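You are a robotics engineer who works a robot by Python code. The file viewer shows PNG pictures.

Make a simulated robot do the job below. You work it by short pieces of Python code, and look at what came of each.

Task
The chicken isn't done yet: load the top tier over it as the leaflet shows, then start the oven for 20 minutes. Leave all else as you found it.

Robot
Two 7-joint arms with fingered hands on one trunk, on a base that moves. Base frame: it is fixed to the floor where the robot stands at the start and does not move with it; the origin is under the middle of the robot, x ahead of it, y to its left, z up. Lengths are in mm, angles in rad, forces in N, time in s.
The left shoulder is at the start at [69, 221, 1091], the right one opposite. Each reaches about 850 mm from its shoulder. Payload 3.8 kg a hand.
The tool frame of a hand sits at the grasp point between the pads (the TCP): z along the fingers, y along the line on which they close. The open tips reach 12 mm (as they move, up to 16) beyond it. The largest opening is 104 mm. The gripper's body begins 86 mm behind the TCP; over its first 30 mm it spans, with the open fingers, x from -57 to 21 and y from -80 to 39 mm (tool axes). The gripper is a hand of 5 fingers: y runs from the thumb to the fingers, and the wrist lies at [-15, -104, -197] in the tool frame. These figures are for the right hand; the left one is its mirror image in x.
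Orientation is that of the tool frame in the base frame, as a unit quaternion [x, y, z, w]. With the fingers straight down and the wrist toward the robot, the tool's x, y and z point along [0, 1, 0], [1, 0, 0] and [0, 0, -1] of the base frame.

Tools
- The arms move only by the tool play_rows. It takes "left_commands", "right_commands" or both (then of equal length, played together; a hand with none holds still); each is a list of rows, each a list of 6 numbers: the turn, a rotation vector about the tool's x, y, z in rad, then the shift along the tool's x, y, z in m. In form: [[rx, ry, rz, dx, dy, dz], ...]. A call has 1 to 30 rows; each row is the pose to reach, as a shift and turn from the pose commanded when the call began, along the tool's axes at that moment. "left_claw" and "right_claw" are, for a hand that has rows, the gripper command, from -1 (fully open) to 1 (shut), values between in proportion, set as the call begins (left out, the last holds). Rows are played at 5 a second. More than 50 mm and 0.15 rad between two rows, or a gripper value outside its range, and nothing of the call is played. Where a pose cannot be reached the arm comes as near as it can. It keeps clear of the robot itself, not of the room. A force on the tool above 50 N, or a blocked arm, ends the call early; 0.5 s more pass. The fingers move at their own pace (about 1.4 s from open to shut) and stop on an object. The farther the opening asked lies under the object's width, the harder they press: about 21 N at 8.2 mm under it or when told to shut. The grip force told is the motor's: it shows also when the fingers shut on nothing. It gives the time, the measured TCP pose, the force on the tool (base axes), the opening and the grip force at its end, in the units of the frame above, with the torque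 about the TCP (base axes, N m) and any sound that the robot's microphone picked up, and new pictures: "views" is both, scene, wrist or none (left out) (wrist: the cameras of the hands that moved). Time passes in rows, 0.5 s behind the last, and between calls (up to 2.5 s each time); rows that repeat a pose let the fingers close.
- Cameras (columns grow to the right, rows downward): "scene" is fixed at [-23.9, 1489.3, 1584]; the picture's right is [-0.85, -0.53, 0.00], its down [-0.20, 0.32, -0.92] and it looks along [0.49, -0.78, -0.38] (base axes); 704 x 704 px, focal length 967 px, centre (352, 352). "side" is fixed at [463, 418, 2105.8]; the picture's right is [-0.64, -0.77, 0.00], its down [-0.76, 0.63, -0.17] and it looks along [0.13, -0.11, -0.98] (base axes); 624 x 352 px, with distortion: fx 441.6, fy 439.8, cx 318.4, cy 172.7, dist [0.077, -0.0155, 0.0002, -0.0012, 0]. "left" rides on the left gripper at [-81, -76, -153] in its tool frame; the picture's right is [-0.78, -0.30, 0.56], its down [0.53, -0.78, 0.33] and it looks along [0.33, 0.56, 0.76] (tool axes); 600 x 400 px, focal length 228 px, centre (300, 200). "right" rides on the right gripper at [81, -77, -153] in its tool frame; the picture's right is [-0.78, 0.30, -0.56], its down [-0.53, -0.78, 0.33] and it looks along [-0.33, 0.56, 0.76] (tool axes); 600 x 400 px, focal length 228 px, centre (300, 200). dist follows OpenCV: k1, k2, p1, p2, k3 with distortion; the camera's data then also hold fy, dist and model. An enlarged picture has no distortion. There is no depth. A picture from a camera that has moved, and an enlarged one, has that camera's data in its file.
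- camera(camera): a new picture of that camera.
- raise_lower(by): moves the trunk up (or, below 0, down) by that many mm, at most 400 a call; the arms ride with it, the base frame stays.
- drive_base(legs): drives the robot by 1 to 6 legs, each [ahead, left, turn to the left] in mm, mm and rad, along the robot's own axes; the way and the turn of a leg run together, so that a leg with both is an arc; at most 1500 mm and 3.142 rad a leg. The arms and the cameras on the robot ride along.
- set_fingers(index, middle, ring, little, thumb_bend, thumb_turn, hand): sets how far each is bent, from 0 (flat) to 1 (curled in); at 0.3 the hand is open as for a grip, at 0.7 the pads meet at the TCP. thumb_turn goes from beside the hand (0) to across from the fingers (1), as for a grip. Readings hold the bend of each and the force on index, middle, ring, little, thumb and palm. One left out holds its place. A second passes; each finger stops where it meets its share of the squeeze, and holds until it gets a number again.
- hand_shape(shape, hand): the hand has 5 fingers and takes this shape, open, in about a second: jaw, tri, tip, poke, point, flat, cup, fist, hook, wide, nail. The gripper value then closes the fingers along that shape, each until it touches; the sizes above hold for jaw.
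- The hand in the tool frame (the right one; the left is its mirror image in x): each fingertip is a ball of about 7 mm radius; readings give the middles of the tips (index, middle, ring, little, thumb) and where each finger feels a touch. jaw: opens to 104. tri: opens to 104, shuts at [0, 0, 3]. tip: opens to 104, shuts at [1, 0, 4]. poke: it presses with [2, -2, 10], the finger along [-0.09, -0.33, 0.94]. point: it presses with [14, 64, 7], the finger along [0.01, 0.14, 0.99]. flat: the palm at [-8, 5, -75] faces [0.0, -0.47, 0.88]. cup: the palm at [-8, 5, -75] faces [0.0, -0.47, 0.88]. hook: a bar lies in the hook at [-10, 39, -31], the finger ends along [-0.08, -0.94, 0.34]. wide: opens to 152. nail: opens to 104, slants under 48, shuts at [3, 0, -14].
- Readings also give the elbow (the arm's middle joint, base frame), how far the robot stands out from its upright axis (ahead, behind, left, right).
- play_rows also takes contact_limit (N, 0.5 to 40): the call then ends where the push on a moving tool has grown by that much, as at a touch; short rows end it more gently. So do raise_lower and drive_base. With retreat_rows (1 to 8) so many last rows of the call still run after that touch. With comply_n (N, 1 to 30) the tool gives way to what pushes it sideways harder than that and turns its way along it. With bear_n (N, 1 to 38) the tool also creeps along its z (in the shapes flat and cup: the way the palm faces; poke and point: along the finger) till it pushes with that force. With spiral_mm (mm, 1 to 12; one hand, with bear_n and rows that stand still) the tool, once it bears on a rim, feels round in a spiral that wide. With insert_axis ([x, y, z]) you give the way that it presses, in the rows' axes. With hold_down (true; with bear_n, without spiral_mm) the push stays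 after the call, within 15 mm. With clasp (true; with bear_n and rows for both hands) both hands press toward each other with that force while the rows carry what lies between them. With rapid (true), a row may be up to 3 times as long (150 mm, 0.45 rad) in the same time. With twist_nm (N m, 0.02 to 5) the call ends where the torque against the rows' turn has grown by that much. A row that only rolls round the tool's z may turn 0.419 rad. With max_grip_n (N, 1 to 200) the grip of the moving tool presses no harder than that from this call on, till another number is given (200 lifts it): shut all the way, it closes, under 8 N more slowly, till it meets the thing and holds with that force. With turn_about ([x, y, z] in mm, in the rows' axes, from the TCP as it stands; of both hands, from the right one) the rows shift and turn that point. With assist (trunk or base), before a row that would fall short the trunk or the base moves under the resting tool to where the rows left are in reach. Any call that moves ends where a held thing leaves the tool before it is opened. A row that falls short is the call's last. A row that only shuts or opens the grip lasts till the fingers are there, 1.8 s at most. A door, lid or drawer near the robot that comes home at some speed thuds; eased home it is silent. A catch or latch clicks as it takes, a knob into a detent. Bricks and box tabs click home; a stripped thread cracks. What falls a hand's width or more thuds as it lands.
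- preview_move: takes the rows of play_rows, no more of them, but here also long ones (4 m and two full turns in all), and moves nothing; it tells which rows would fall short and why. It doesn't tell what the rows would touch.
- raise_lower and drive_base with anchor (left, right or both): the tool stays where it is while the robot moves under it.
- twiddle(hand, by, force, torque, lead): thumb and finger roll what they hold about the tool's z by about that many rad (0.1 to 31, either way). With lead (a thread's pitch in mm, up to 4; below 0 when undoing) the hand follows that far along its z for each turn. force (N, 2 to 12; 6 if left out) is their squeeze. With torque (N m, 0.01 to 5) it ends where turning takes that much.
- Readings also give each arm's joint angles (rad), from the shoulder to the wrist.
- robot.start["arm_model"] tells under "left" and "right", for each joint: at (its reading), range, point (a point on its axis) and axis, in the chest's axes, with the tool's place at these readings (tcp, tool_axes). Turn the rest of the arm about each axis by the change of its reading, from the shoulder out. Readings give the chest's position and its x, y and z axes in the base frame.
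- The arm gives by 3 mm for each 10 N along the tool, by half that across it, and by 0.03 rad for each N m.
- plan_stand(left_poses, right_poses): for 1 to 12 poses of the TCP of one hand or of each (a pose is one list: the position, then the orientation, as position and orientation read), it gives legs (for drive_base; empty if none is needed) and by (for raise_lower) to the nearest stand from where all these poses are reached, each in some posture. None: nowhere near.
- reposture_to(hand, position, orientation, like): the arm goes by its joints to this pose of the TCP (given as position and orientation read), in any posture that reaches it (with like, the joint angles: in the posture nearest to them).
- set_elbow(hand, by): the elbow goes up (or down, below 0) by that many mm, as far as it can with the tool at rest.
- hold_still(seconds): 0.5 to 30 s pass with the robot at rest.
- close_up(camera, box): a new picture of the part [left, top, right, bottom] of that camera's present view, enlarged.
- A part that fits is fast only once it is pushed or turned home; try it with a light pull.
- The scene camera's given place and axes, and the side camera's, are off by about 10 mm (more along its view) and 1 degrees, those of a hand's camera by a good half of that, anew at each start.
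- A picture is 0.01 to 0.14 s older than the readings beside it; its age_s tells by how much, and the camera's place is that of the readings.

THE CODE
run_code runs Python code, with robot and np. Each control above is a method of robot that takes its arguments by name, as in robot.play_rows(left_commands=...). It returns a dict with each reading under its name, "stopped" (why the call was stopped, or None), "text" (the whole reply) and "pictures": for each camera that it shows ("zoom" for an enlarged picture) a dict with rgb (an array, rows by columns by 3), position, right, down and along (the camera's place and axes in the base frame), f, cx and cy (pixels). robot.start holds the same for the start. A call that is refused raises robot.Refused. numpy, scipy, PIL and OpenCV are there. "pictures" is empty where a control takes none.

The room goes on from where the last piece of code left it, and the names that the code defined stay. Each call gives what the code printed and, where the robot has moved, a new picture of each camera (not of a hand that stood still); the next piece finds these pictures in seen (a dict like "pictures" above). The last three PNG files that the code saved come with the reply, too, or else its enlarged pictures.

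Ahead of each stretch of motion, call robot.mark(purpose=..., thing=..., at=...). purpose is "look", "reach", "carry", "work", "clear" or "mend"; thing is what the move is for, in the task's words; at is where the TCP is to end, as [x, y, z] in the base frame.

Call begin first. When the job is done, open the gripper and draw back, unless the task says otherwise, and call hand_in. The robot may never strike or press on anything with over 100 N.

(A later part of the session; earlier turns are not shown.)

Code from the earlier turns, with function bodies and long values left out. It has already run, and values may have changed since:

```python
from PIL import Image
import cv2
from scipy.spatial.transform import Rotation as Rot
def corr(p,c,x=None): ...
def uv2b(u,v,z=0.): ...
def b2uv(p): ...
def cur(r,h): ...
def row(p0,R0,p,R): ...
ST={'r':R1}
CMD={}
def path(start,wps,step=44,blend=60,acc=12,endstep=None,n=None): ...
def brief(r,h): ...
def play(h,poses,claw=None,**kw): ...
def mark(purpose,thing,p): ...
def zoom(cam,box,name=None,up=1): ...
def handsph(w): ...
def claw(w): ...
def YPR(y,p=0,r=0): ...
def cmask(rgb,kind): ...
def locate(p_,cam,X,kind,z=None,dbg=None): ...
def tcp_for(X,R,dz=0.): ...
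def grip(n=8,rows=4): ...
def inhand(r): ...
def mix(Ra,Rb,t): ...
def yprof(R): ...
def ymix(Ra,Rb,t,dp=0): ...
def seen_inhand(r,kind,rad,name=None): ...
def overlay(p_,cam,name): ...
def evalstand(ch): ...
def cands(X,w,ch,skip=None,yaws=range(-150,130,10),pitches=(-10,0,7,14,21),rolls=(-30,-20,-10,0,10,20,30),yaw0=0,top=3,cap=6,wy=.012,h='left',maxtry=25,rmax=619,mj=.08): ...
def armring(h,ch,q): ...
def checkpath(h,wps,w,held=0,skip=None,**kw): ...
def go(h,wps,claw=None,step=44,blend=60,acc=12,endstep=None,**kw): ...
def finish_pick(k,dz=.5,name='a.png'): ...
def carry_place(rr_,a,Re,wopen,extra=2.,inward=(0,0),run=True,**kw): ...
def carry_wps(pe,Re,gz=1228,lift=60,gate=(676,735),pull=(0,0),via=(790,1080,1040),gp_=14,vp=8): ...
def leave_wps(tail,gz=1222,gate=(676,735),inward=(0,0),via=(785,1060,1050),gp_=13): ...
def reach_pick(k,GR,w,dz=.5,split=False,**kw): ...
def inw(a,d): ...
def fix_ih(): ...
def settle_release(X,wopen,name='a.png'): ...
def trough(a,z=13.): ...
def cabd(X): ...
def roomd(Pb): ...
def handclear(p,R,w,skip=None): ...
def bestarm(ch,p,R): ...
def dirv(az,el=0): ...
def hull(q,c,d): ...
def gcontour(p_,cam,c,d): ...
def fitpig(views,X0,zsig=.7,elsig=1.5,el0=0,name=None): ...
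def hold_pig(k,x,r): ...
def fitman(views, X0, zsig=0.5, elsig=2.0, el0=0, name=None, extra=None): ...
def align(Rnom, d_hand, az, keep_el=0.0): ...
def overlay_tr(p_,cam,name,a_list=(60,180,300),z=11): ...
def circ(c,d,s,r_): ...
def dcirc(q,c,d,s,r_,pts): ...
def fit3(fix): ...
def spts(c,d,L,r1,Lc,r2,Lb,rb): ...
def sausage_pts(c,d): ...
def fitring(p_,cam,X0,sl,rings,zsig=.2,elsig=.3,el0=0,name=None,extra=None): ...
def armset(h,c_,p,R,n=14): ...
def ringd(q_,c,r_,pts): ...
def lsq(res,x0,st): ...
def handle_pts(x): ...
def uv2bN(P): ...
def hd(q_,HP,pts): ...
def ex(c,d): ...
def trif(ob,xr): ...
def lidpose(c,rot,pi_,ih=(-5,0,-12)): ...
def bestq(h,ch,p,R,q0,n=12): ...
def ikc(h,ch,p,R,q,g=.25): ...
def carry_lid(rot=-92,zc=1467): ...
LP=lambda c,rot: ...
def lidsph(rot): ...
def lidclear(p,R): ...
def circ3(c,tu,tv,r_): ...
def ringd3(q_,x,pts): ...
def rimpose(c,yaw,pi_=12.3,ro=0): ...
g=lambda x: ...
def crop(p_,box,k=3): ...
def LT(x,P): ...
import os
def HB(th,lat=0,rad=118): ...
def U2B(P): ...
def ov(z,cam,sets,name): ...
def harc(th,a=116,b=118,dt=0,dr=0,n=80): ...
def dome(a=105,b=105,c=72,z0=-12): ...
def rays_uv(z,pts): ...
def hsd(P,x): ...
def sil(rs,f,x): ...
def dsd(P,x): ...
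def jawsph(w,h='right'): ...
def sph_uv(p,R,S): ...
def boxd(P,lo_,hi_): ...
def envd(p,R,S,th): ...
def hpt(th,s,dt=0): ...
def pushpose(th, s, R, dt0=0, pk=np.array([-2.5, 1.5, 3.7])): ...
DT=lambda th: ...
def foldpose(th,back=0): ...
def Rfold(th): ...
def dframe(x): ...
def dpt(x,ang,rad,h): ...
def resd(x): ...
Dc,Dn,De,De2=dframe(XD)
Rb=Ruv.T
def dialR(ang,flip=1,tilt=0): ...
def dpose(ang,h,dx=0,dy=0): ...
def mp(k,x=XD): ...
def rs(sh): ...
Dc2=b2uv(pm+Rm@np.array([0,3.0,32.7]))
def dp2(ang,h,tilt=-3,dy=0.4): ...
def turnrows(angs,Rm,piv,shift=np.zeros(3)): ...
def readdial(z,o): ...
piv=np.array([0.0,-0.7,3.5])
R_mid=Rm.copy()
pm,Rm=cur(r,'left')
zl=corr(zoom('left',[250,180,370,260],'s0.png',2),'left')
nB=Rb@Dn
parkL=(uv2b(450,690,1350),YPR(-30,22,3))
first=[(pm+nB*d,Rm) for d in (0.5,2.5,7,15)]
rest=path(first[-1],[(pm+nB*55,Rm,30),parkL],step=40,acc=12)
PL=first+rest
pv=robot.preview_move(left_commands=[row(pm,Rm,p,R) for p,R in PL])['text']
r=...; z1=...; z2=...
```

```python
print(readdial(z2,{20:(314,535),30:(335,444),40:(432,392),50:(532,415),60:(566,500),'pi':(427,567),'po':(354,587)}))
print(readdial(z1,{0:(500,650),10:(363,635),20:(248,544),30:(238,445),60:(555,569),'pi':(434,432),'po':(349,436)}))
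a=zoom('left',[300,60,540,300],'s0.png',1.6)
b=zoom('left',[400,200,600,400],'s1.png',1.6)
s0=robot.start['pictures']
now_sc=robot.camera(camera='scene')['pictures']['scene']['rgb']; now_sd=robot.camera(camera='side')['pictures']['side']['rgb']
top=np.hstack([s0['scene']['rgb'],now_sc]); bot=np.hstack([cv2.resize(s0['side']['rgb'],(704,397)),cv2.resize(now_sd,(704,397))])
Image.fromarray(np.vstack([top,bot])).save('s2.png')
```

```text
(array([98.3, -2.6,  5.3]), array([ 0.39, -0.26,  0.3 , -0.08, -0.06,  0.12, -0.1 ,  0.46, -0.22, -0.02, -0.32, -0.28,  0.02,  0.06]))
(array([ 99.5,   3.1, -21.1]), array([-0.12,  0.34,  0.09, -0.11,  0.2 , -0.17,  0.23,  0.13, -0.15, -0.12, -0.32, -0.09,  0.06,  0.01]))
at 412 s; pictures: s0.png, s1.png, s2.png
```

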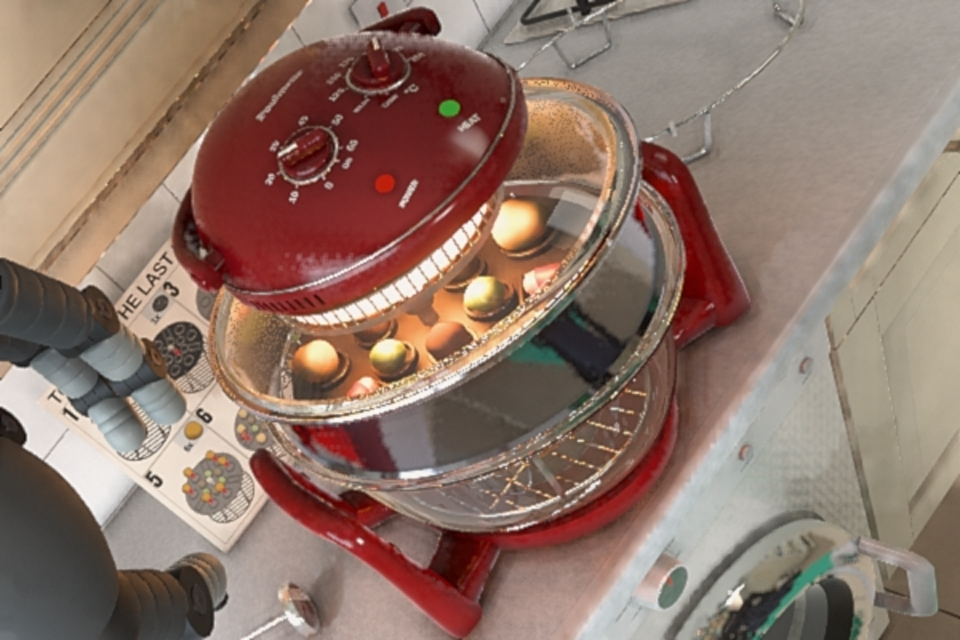

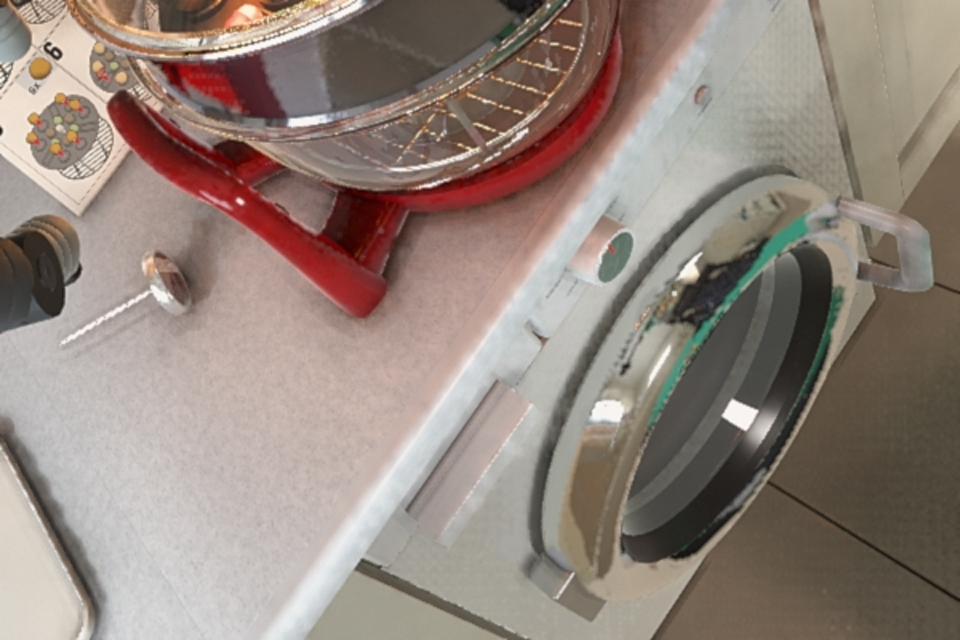

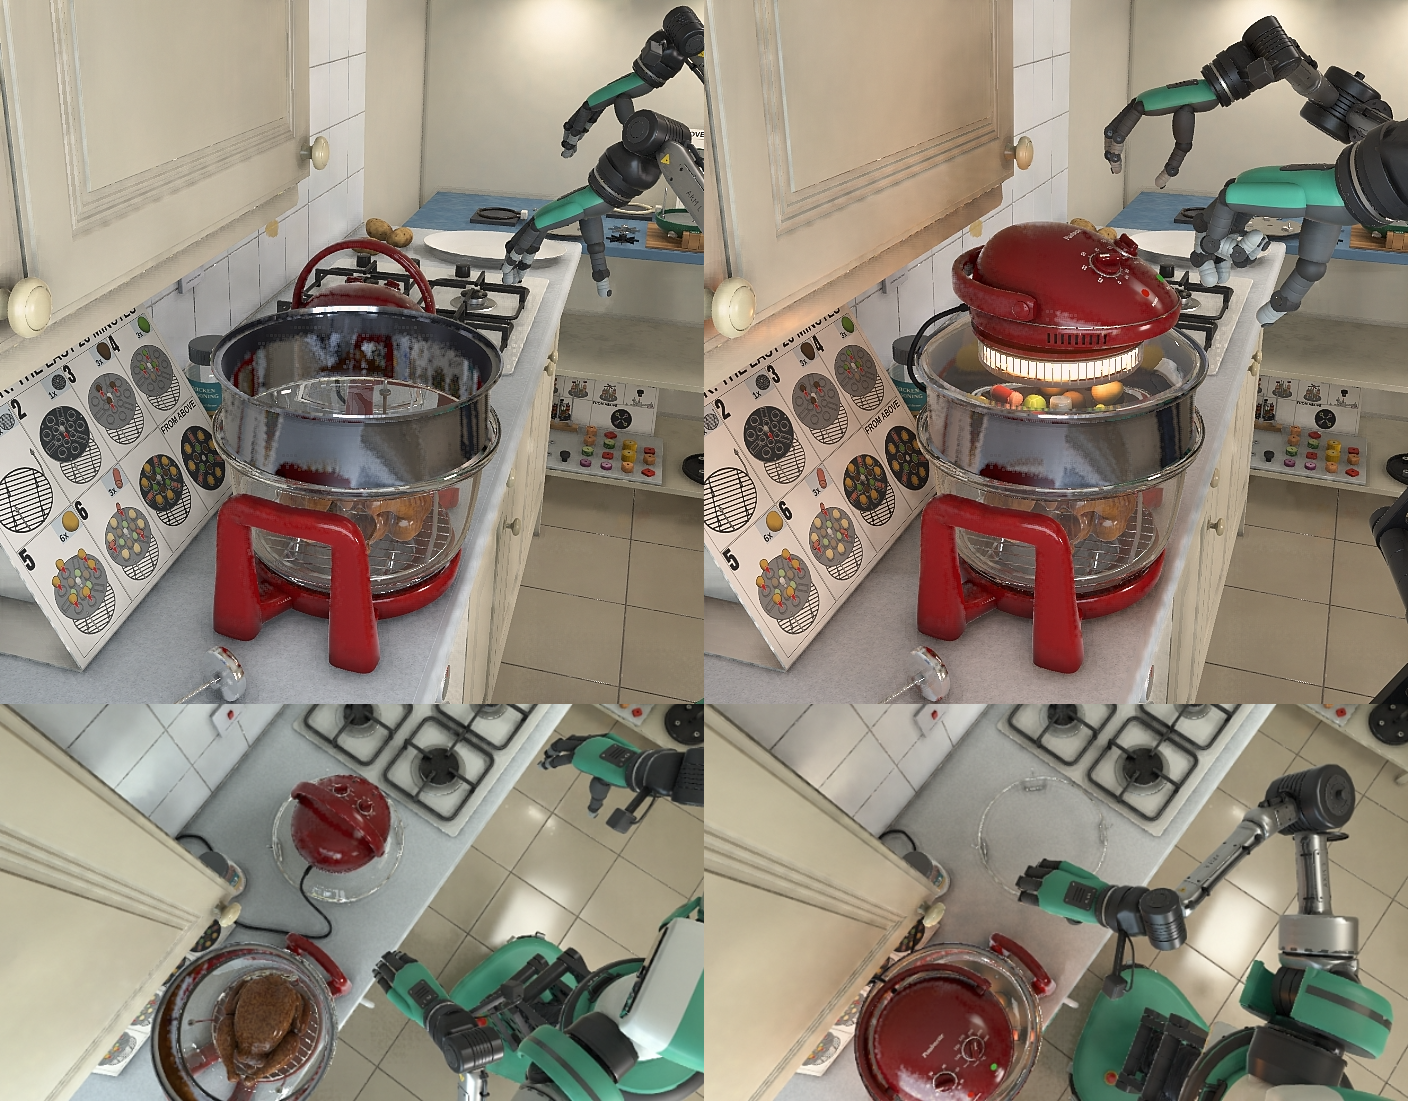

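```python
a=zoom('scene',[0,300,240,640],'s0.png',1.6)
b=zoom('scene',[210,330,510,630],'s1.png',1.5)
im=s0['side']['rgb'][190:352,110:330]
Image.fromarray(cv2.resize(im,None,fx=5,fy=5,interpolation=cv2.INTER_CUBIC)).save('s2.png')
print(sorted(os.listdir('pics'))[:40], len(os.listdir('pics')))
```

```text
['000_left.json', '000_left.png', '000_right.json', '000_right.png', '000_scene.json', '000_scene.png', '000_side.json', '000_side.png', '001_left.json', '001_left.png', '001_right.json', '001_right.png', '001_scene.json', '001_scene.png', '001_side.json', '001_side.png', '002_zoom.json', '002_zoom.png', '003_zoom.json', '003_zoom.png', '004_zoom.json', '004_zoom.png', '005_zoom.json', '005_zoom.png', '006_zoom.json', '006_zoom.png', '007_zoom.json', '007_zoom.png', '008_zoom.json', '008_zoom.png', '009_zoom.json', '009_zoom.png', '010_zoom.json', '010_zoom.png', '011_zoom.json', '011_zoom.png', '012_zoom.json', '012_zoom.png', '013_zoom.json', '013_zoom.png'] 1510
at 412 s; pictures: s0.png, s1.png, s2.png
```

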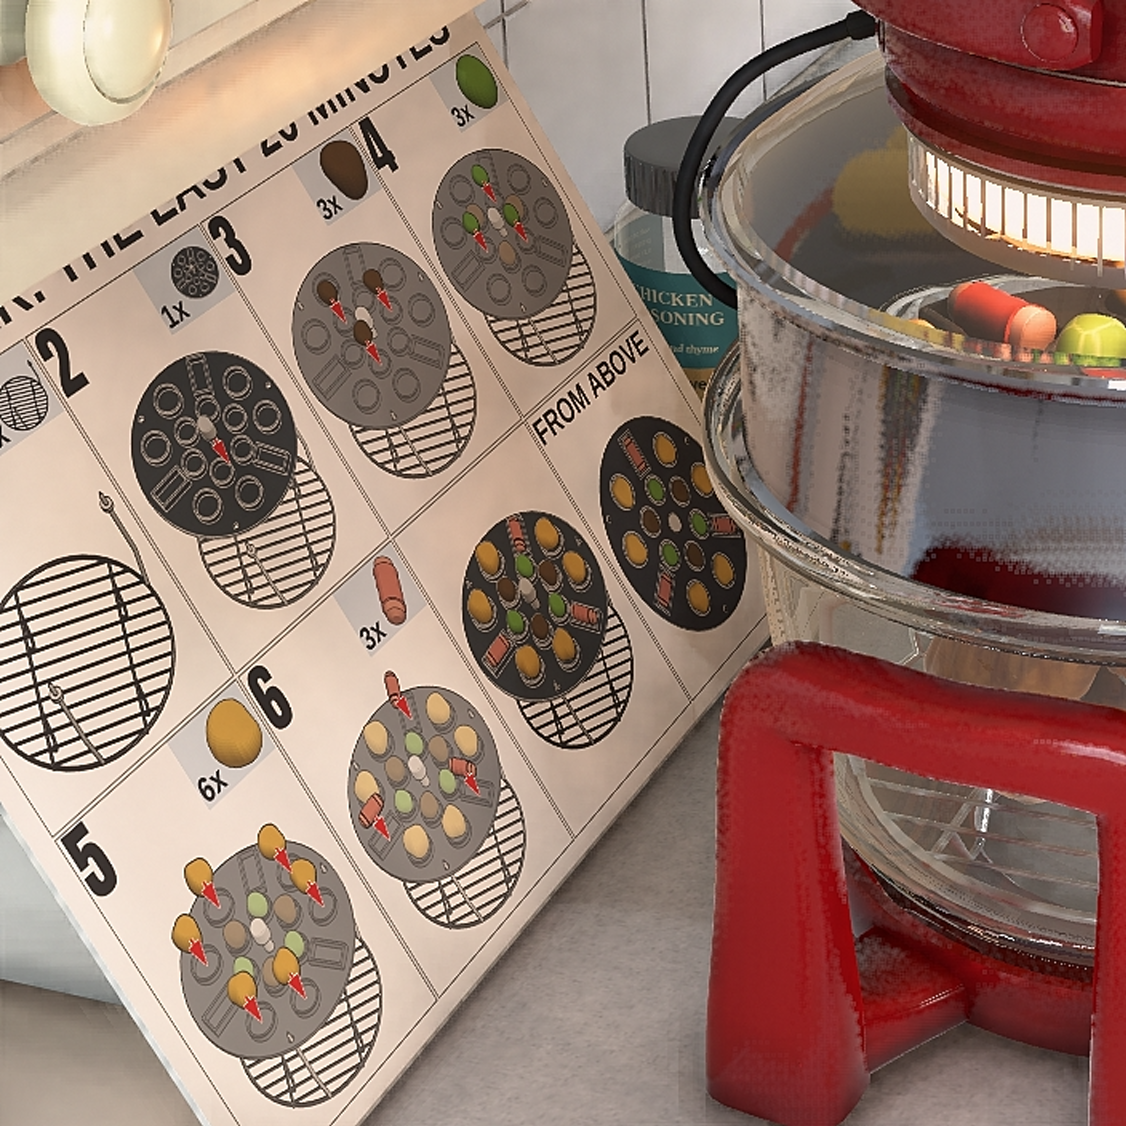

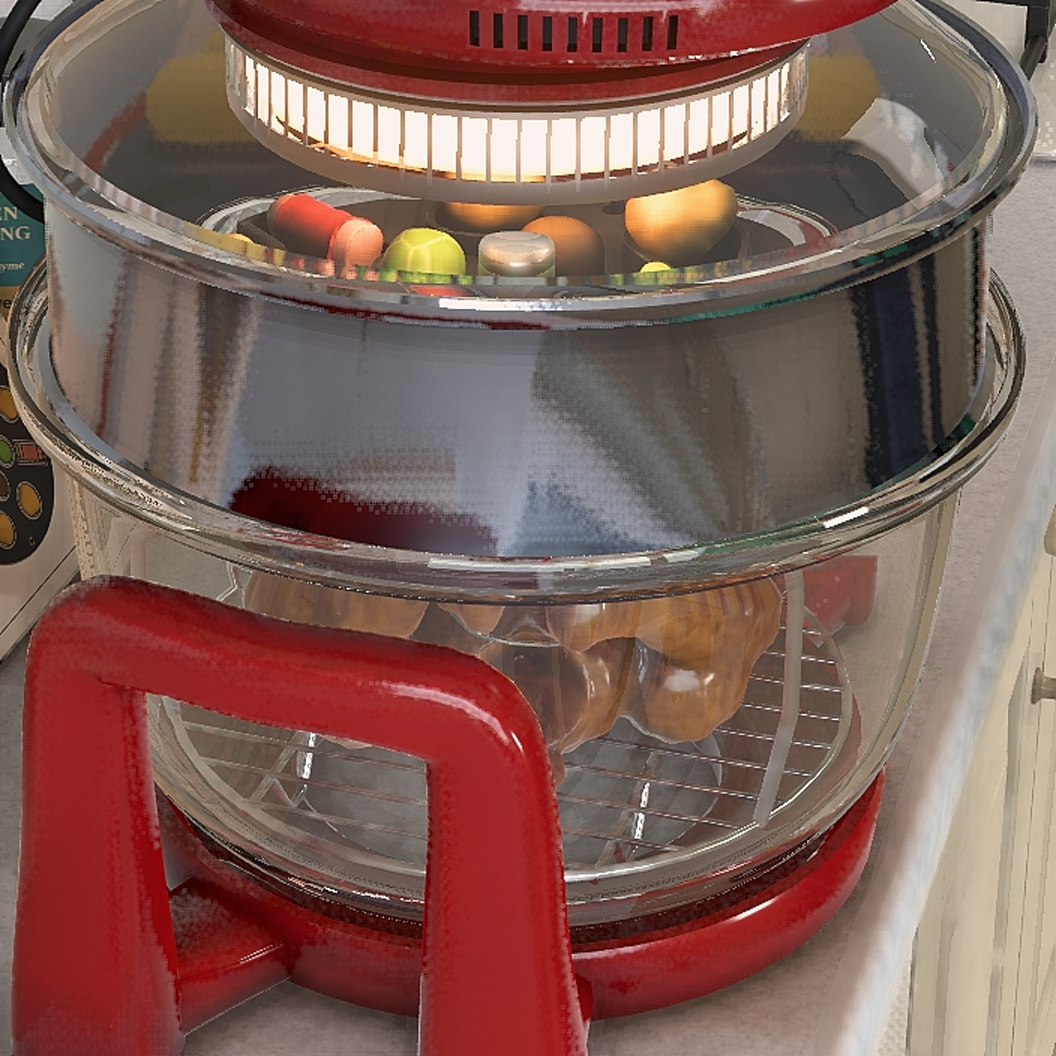

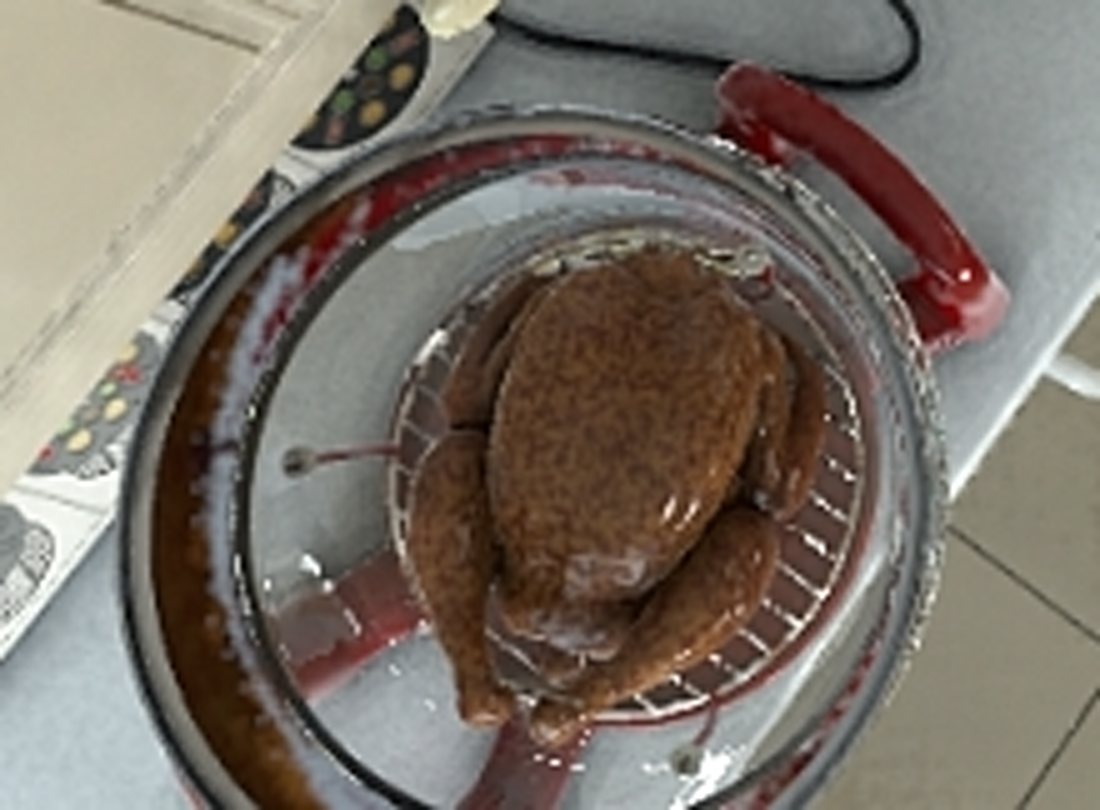

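Request:
hand_in()

```text
Handed in.
```

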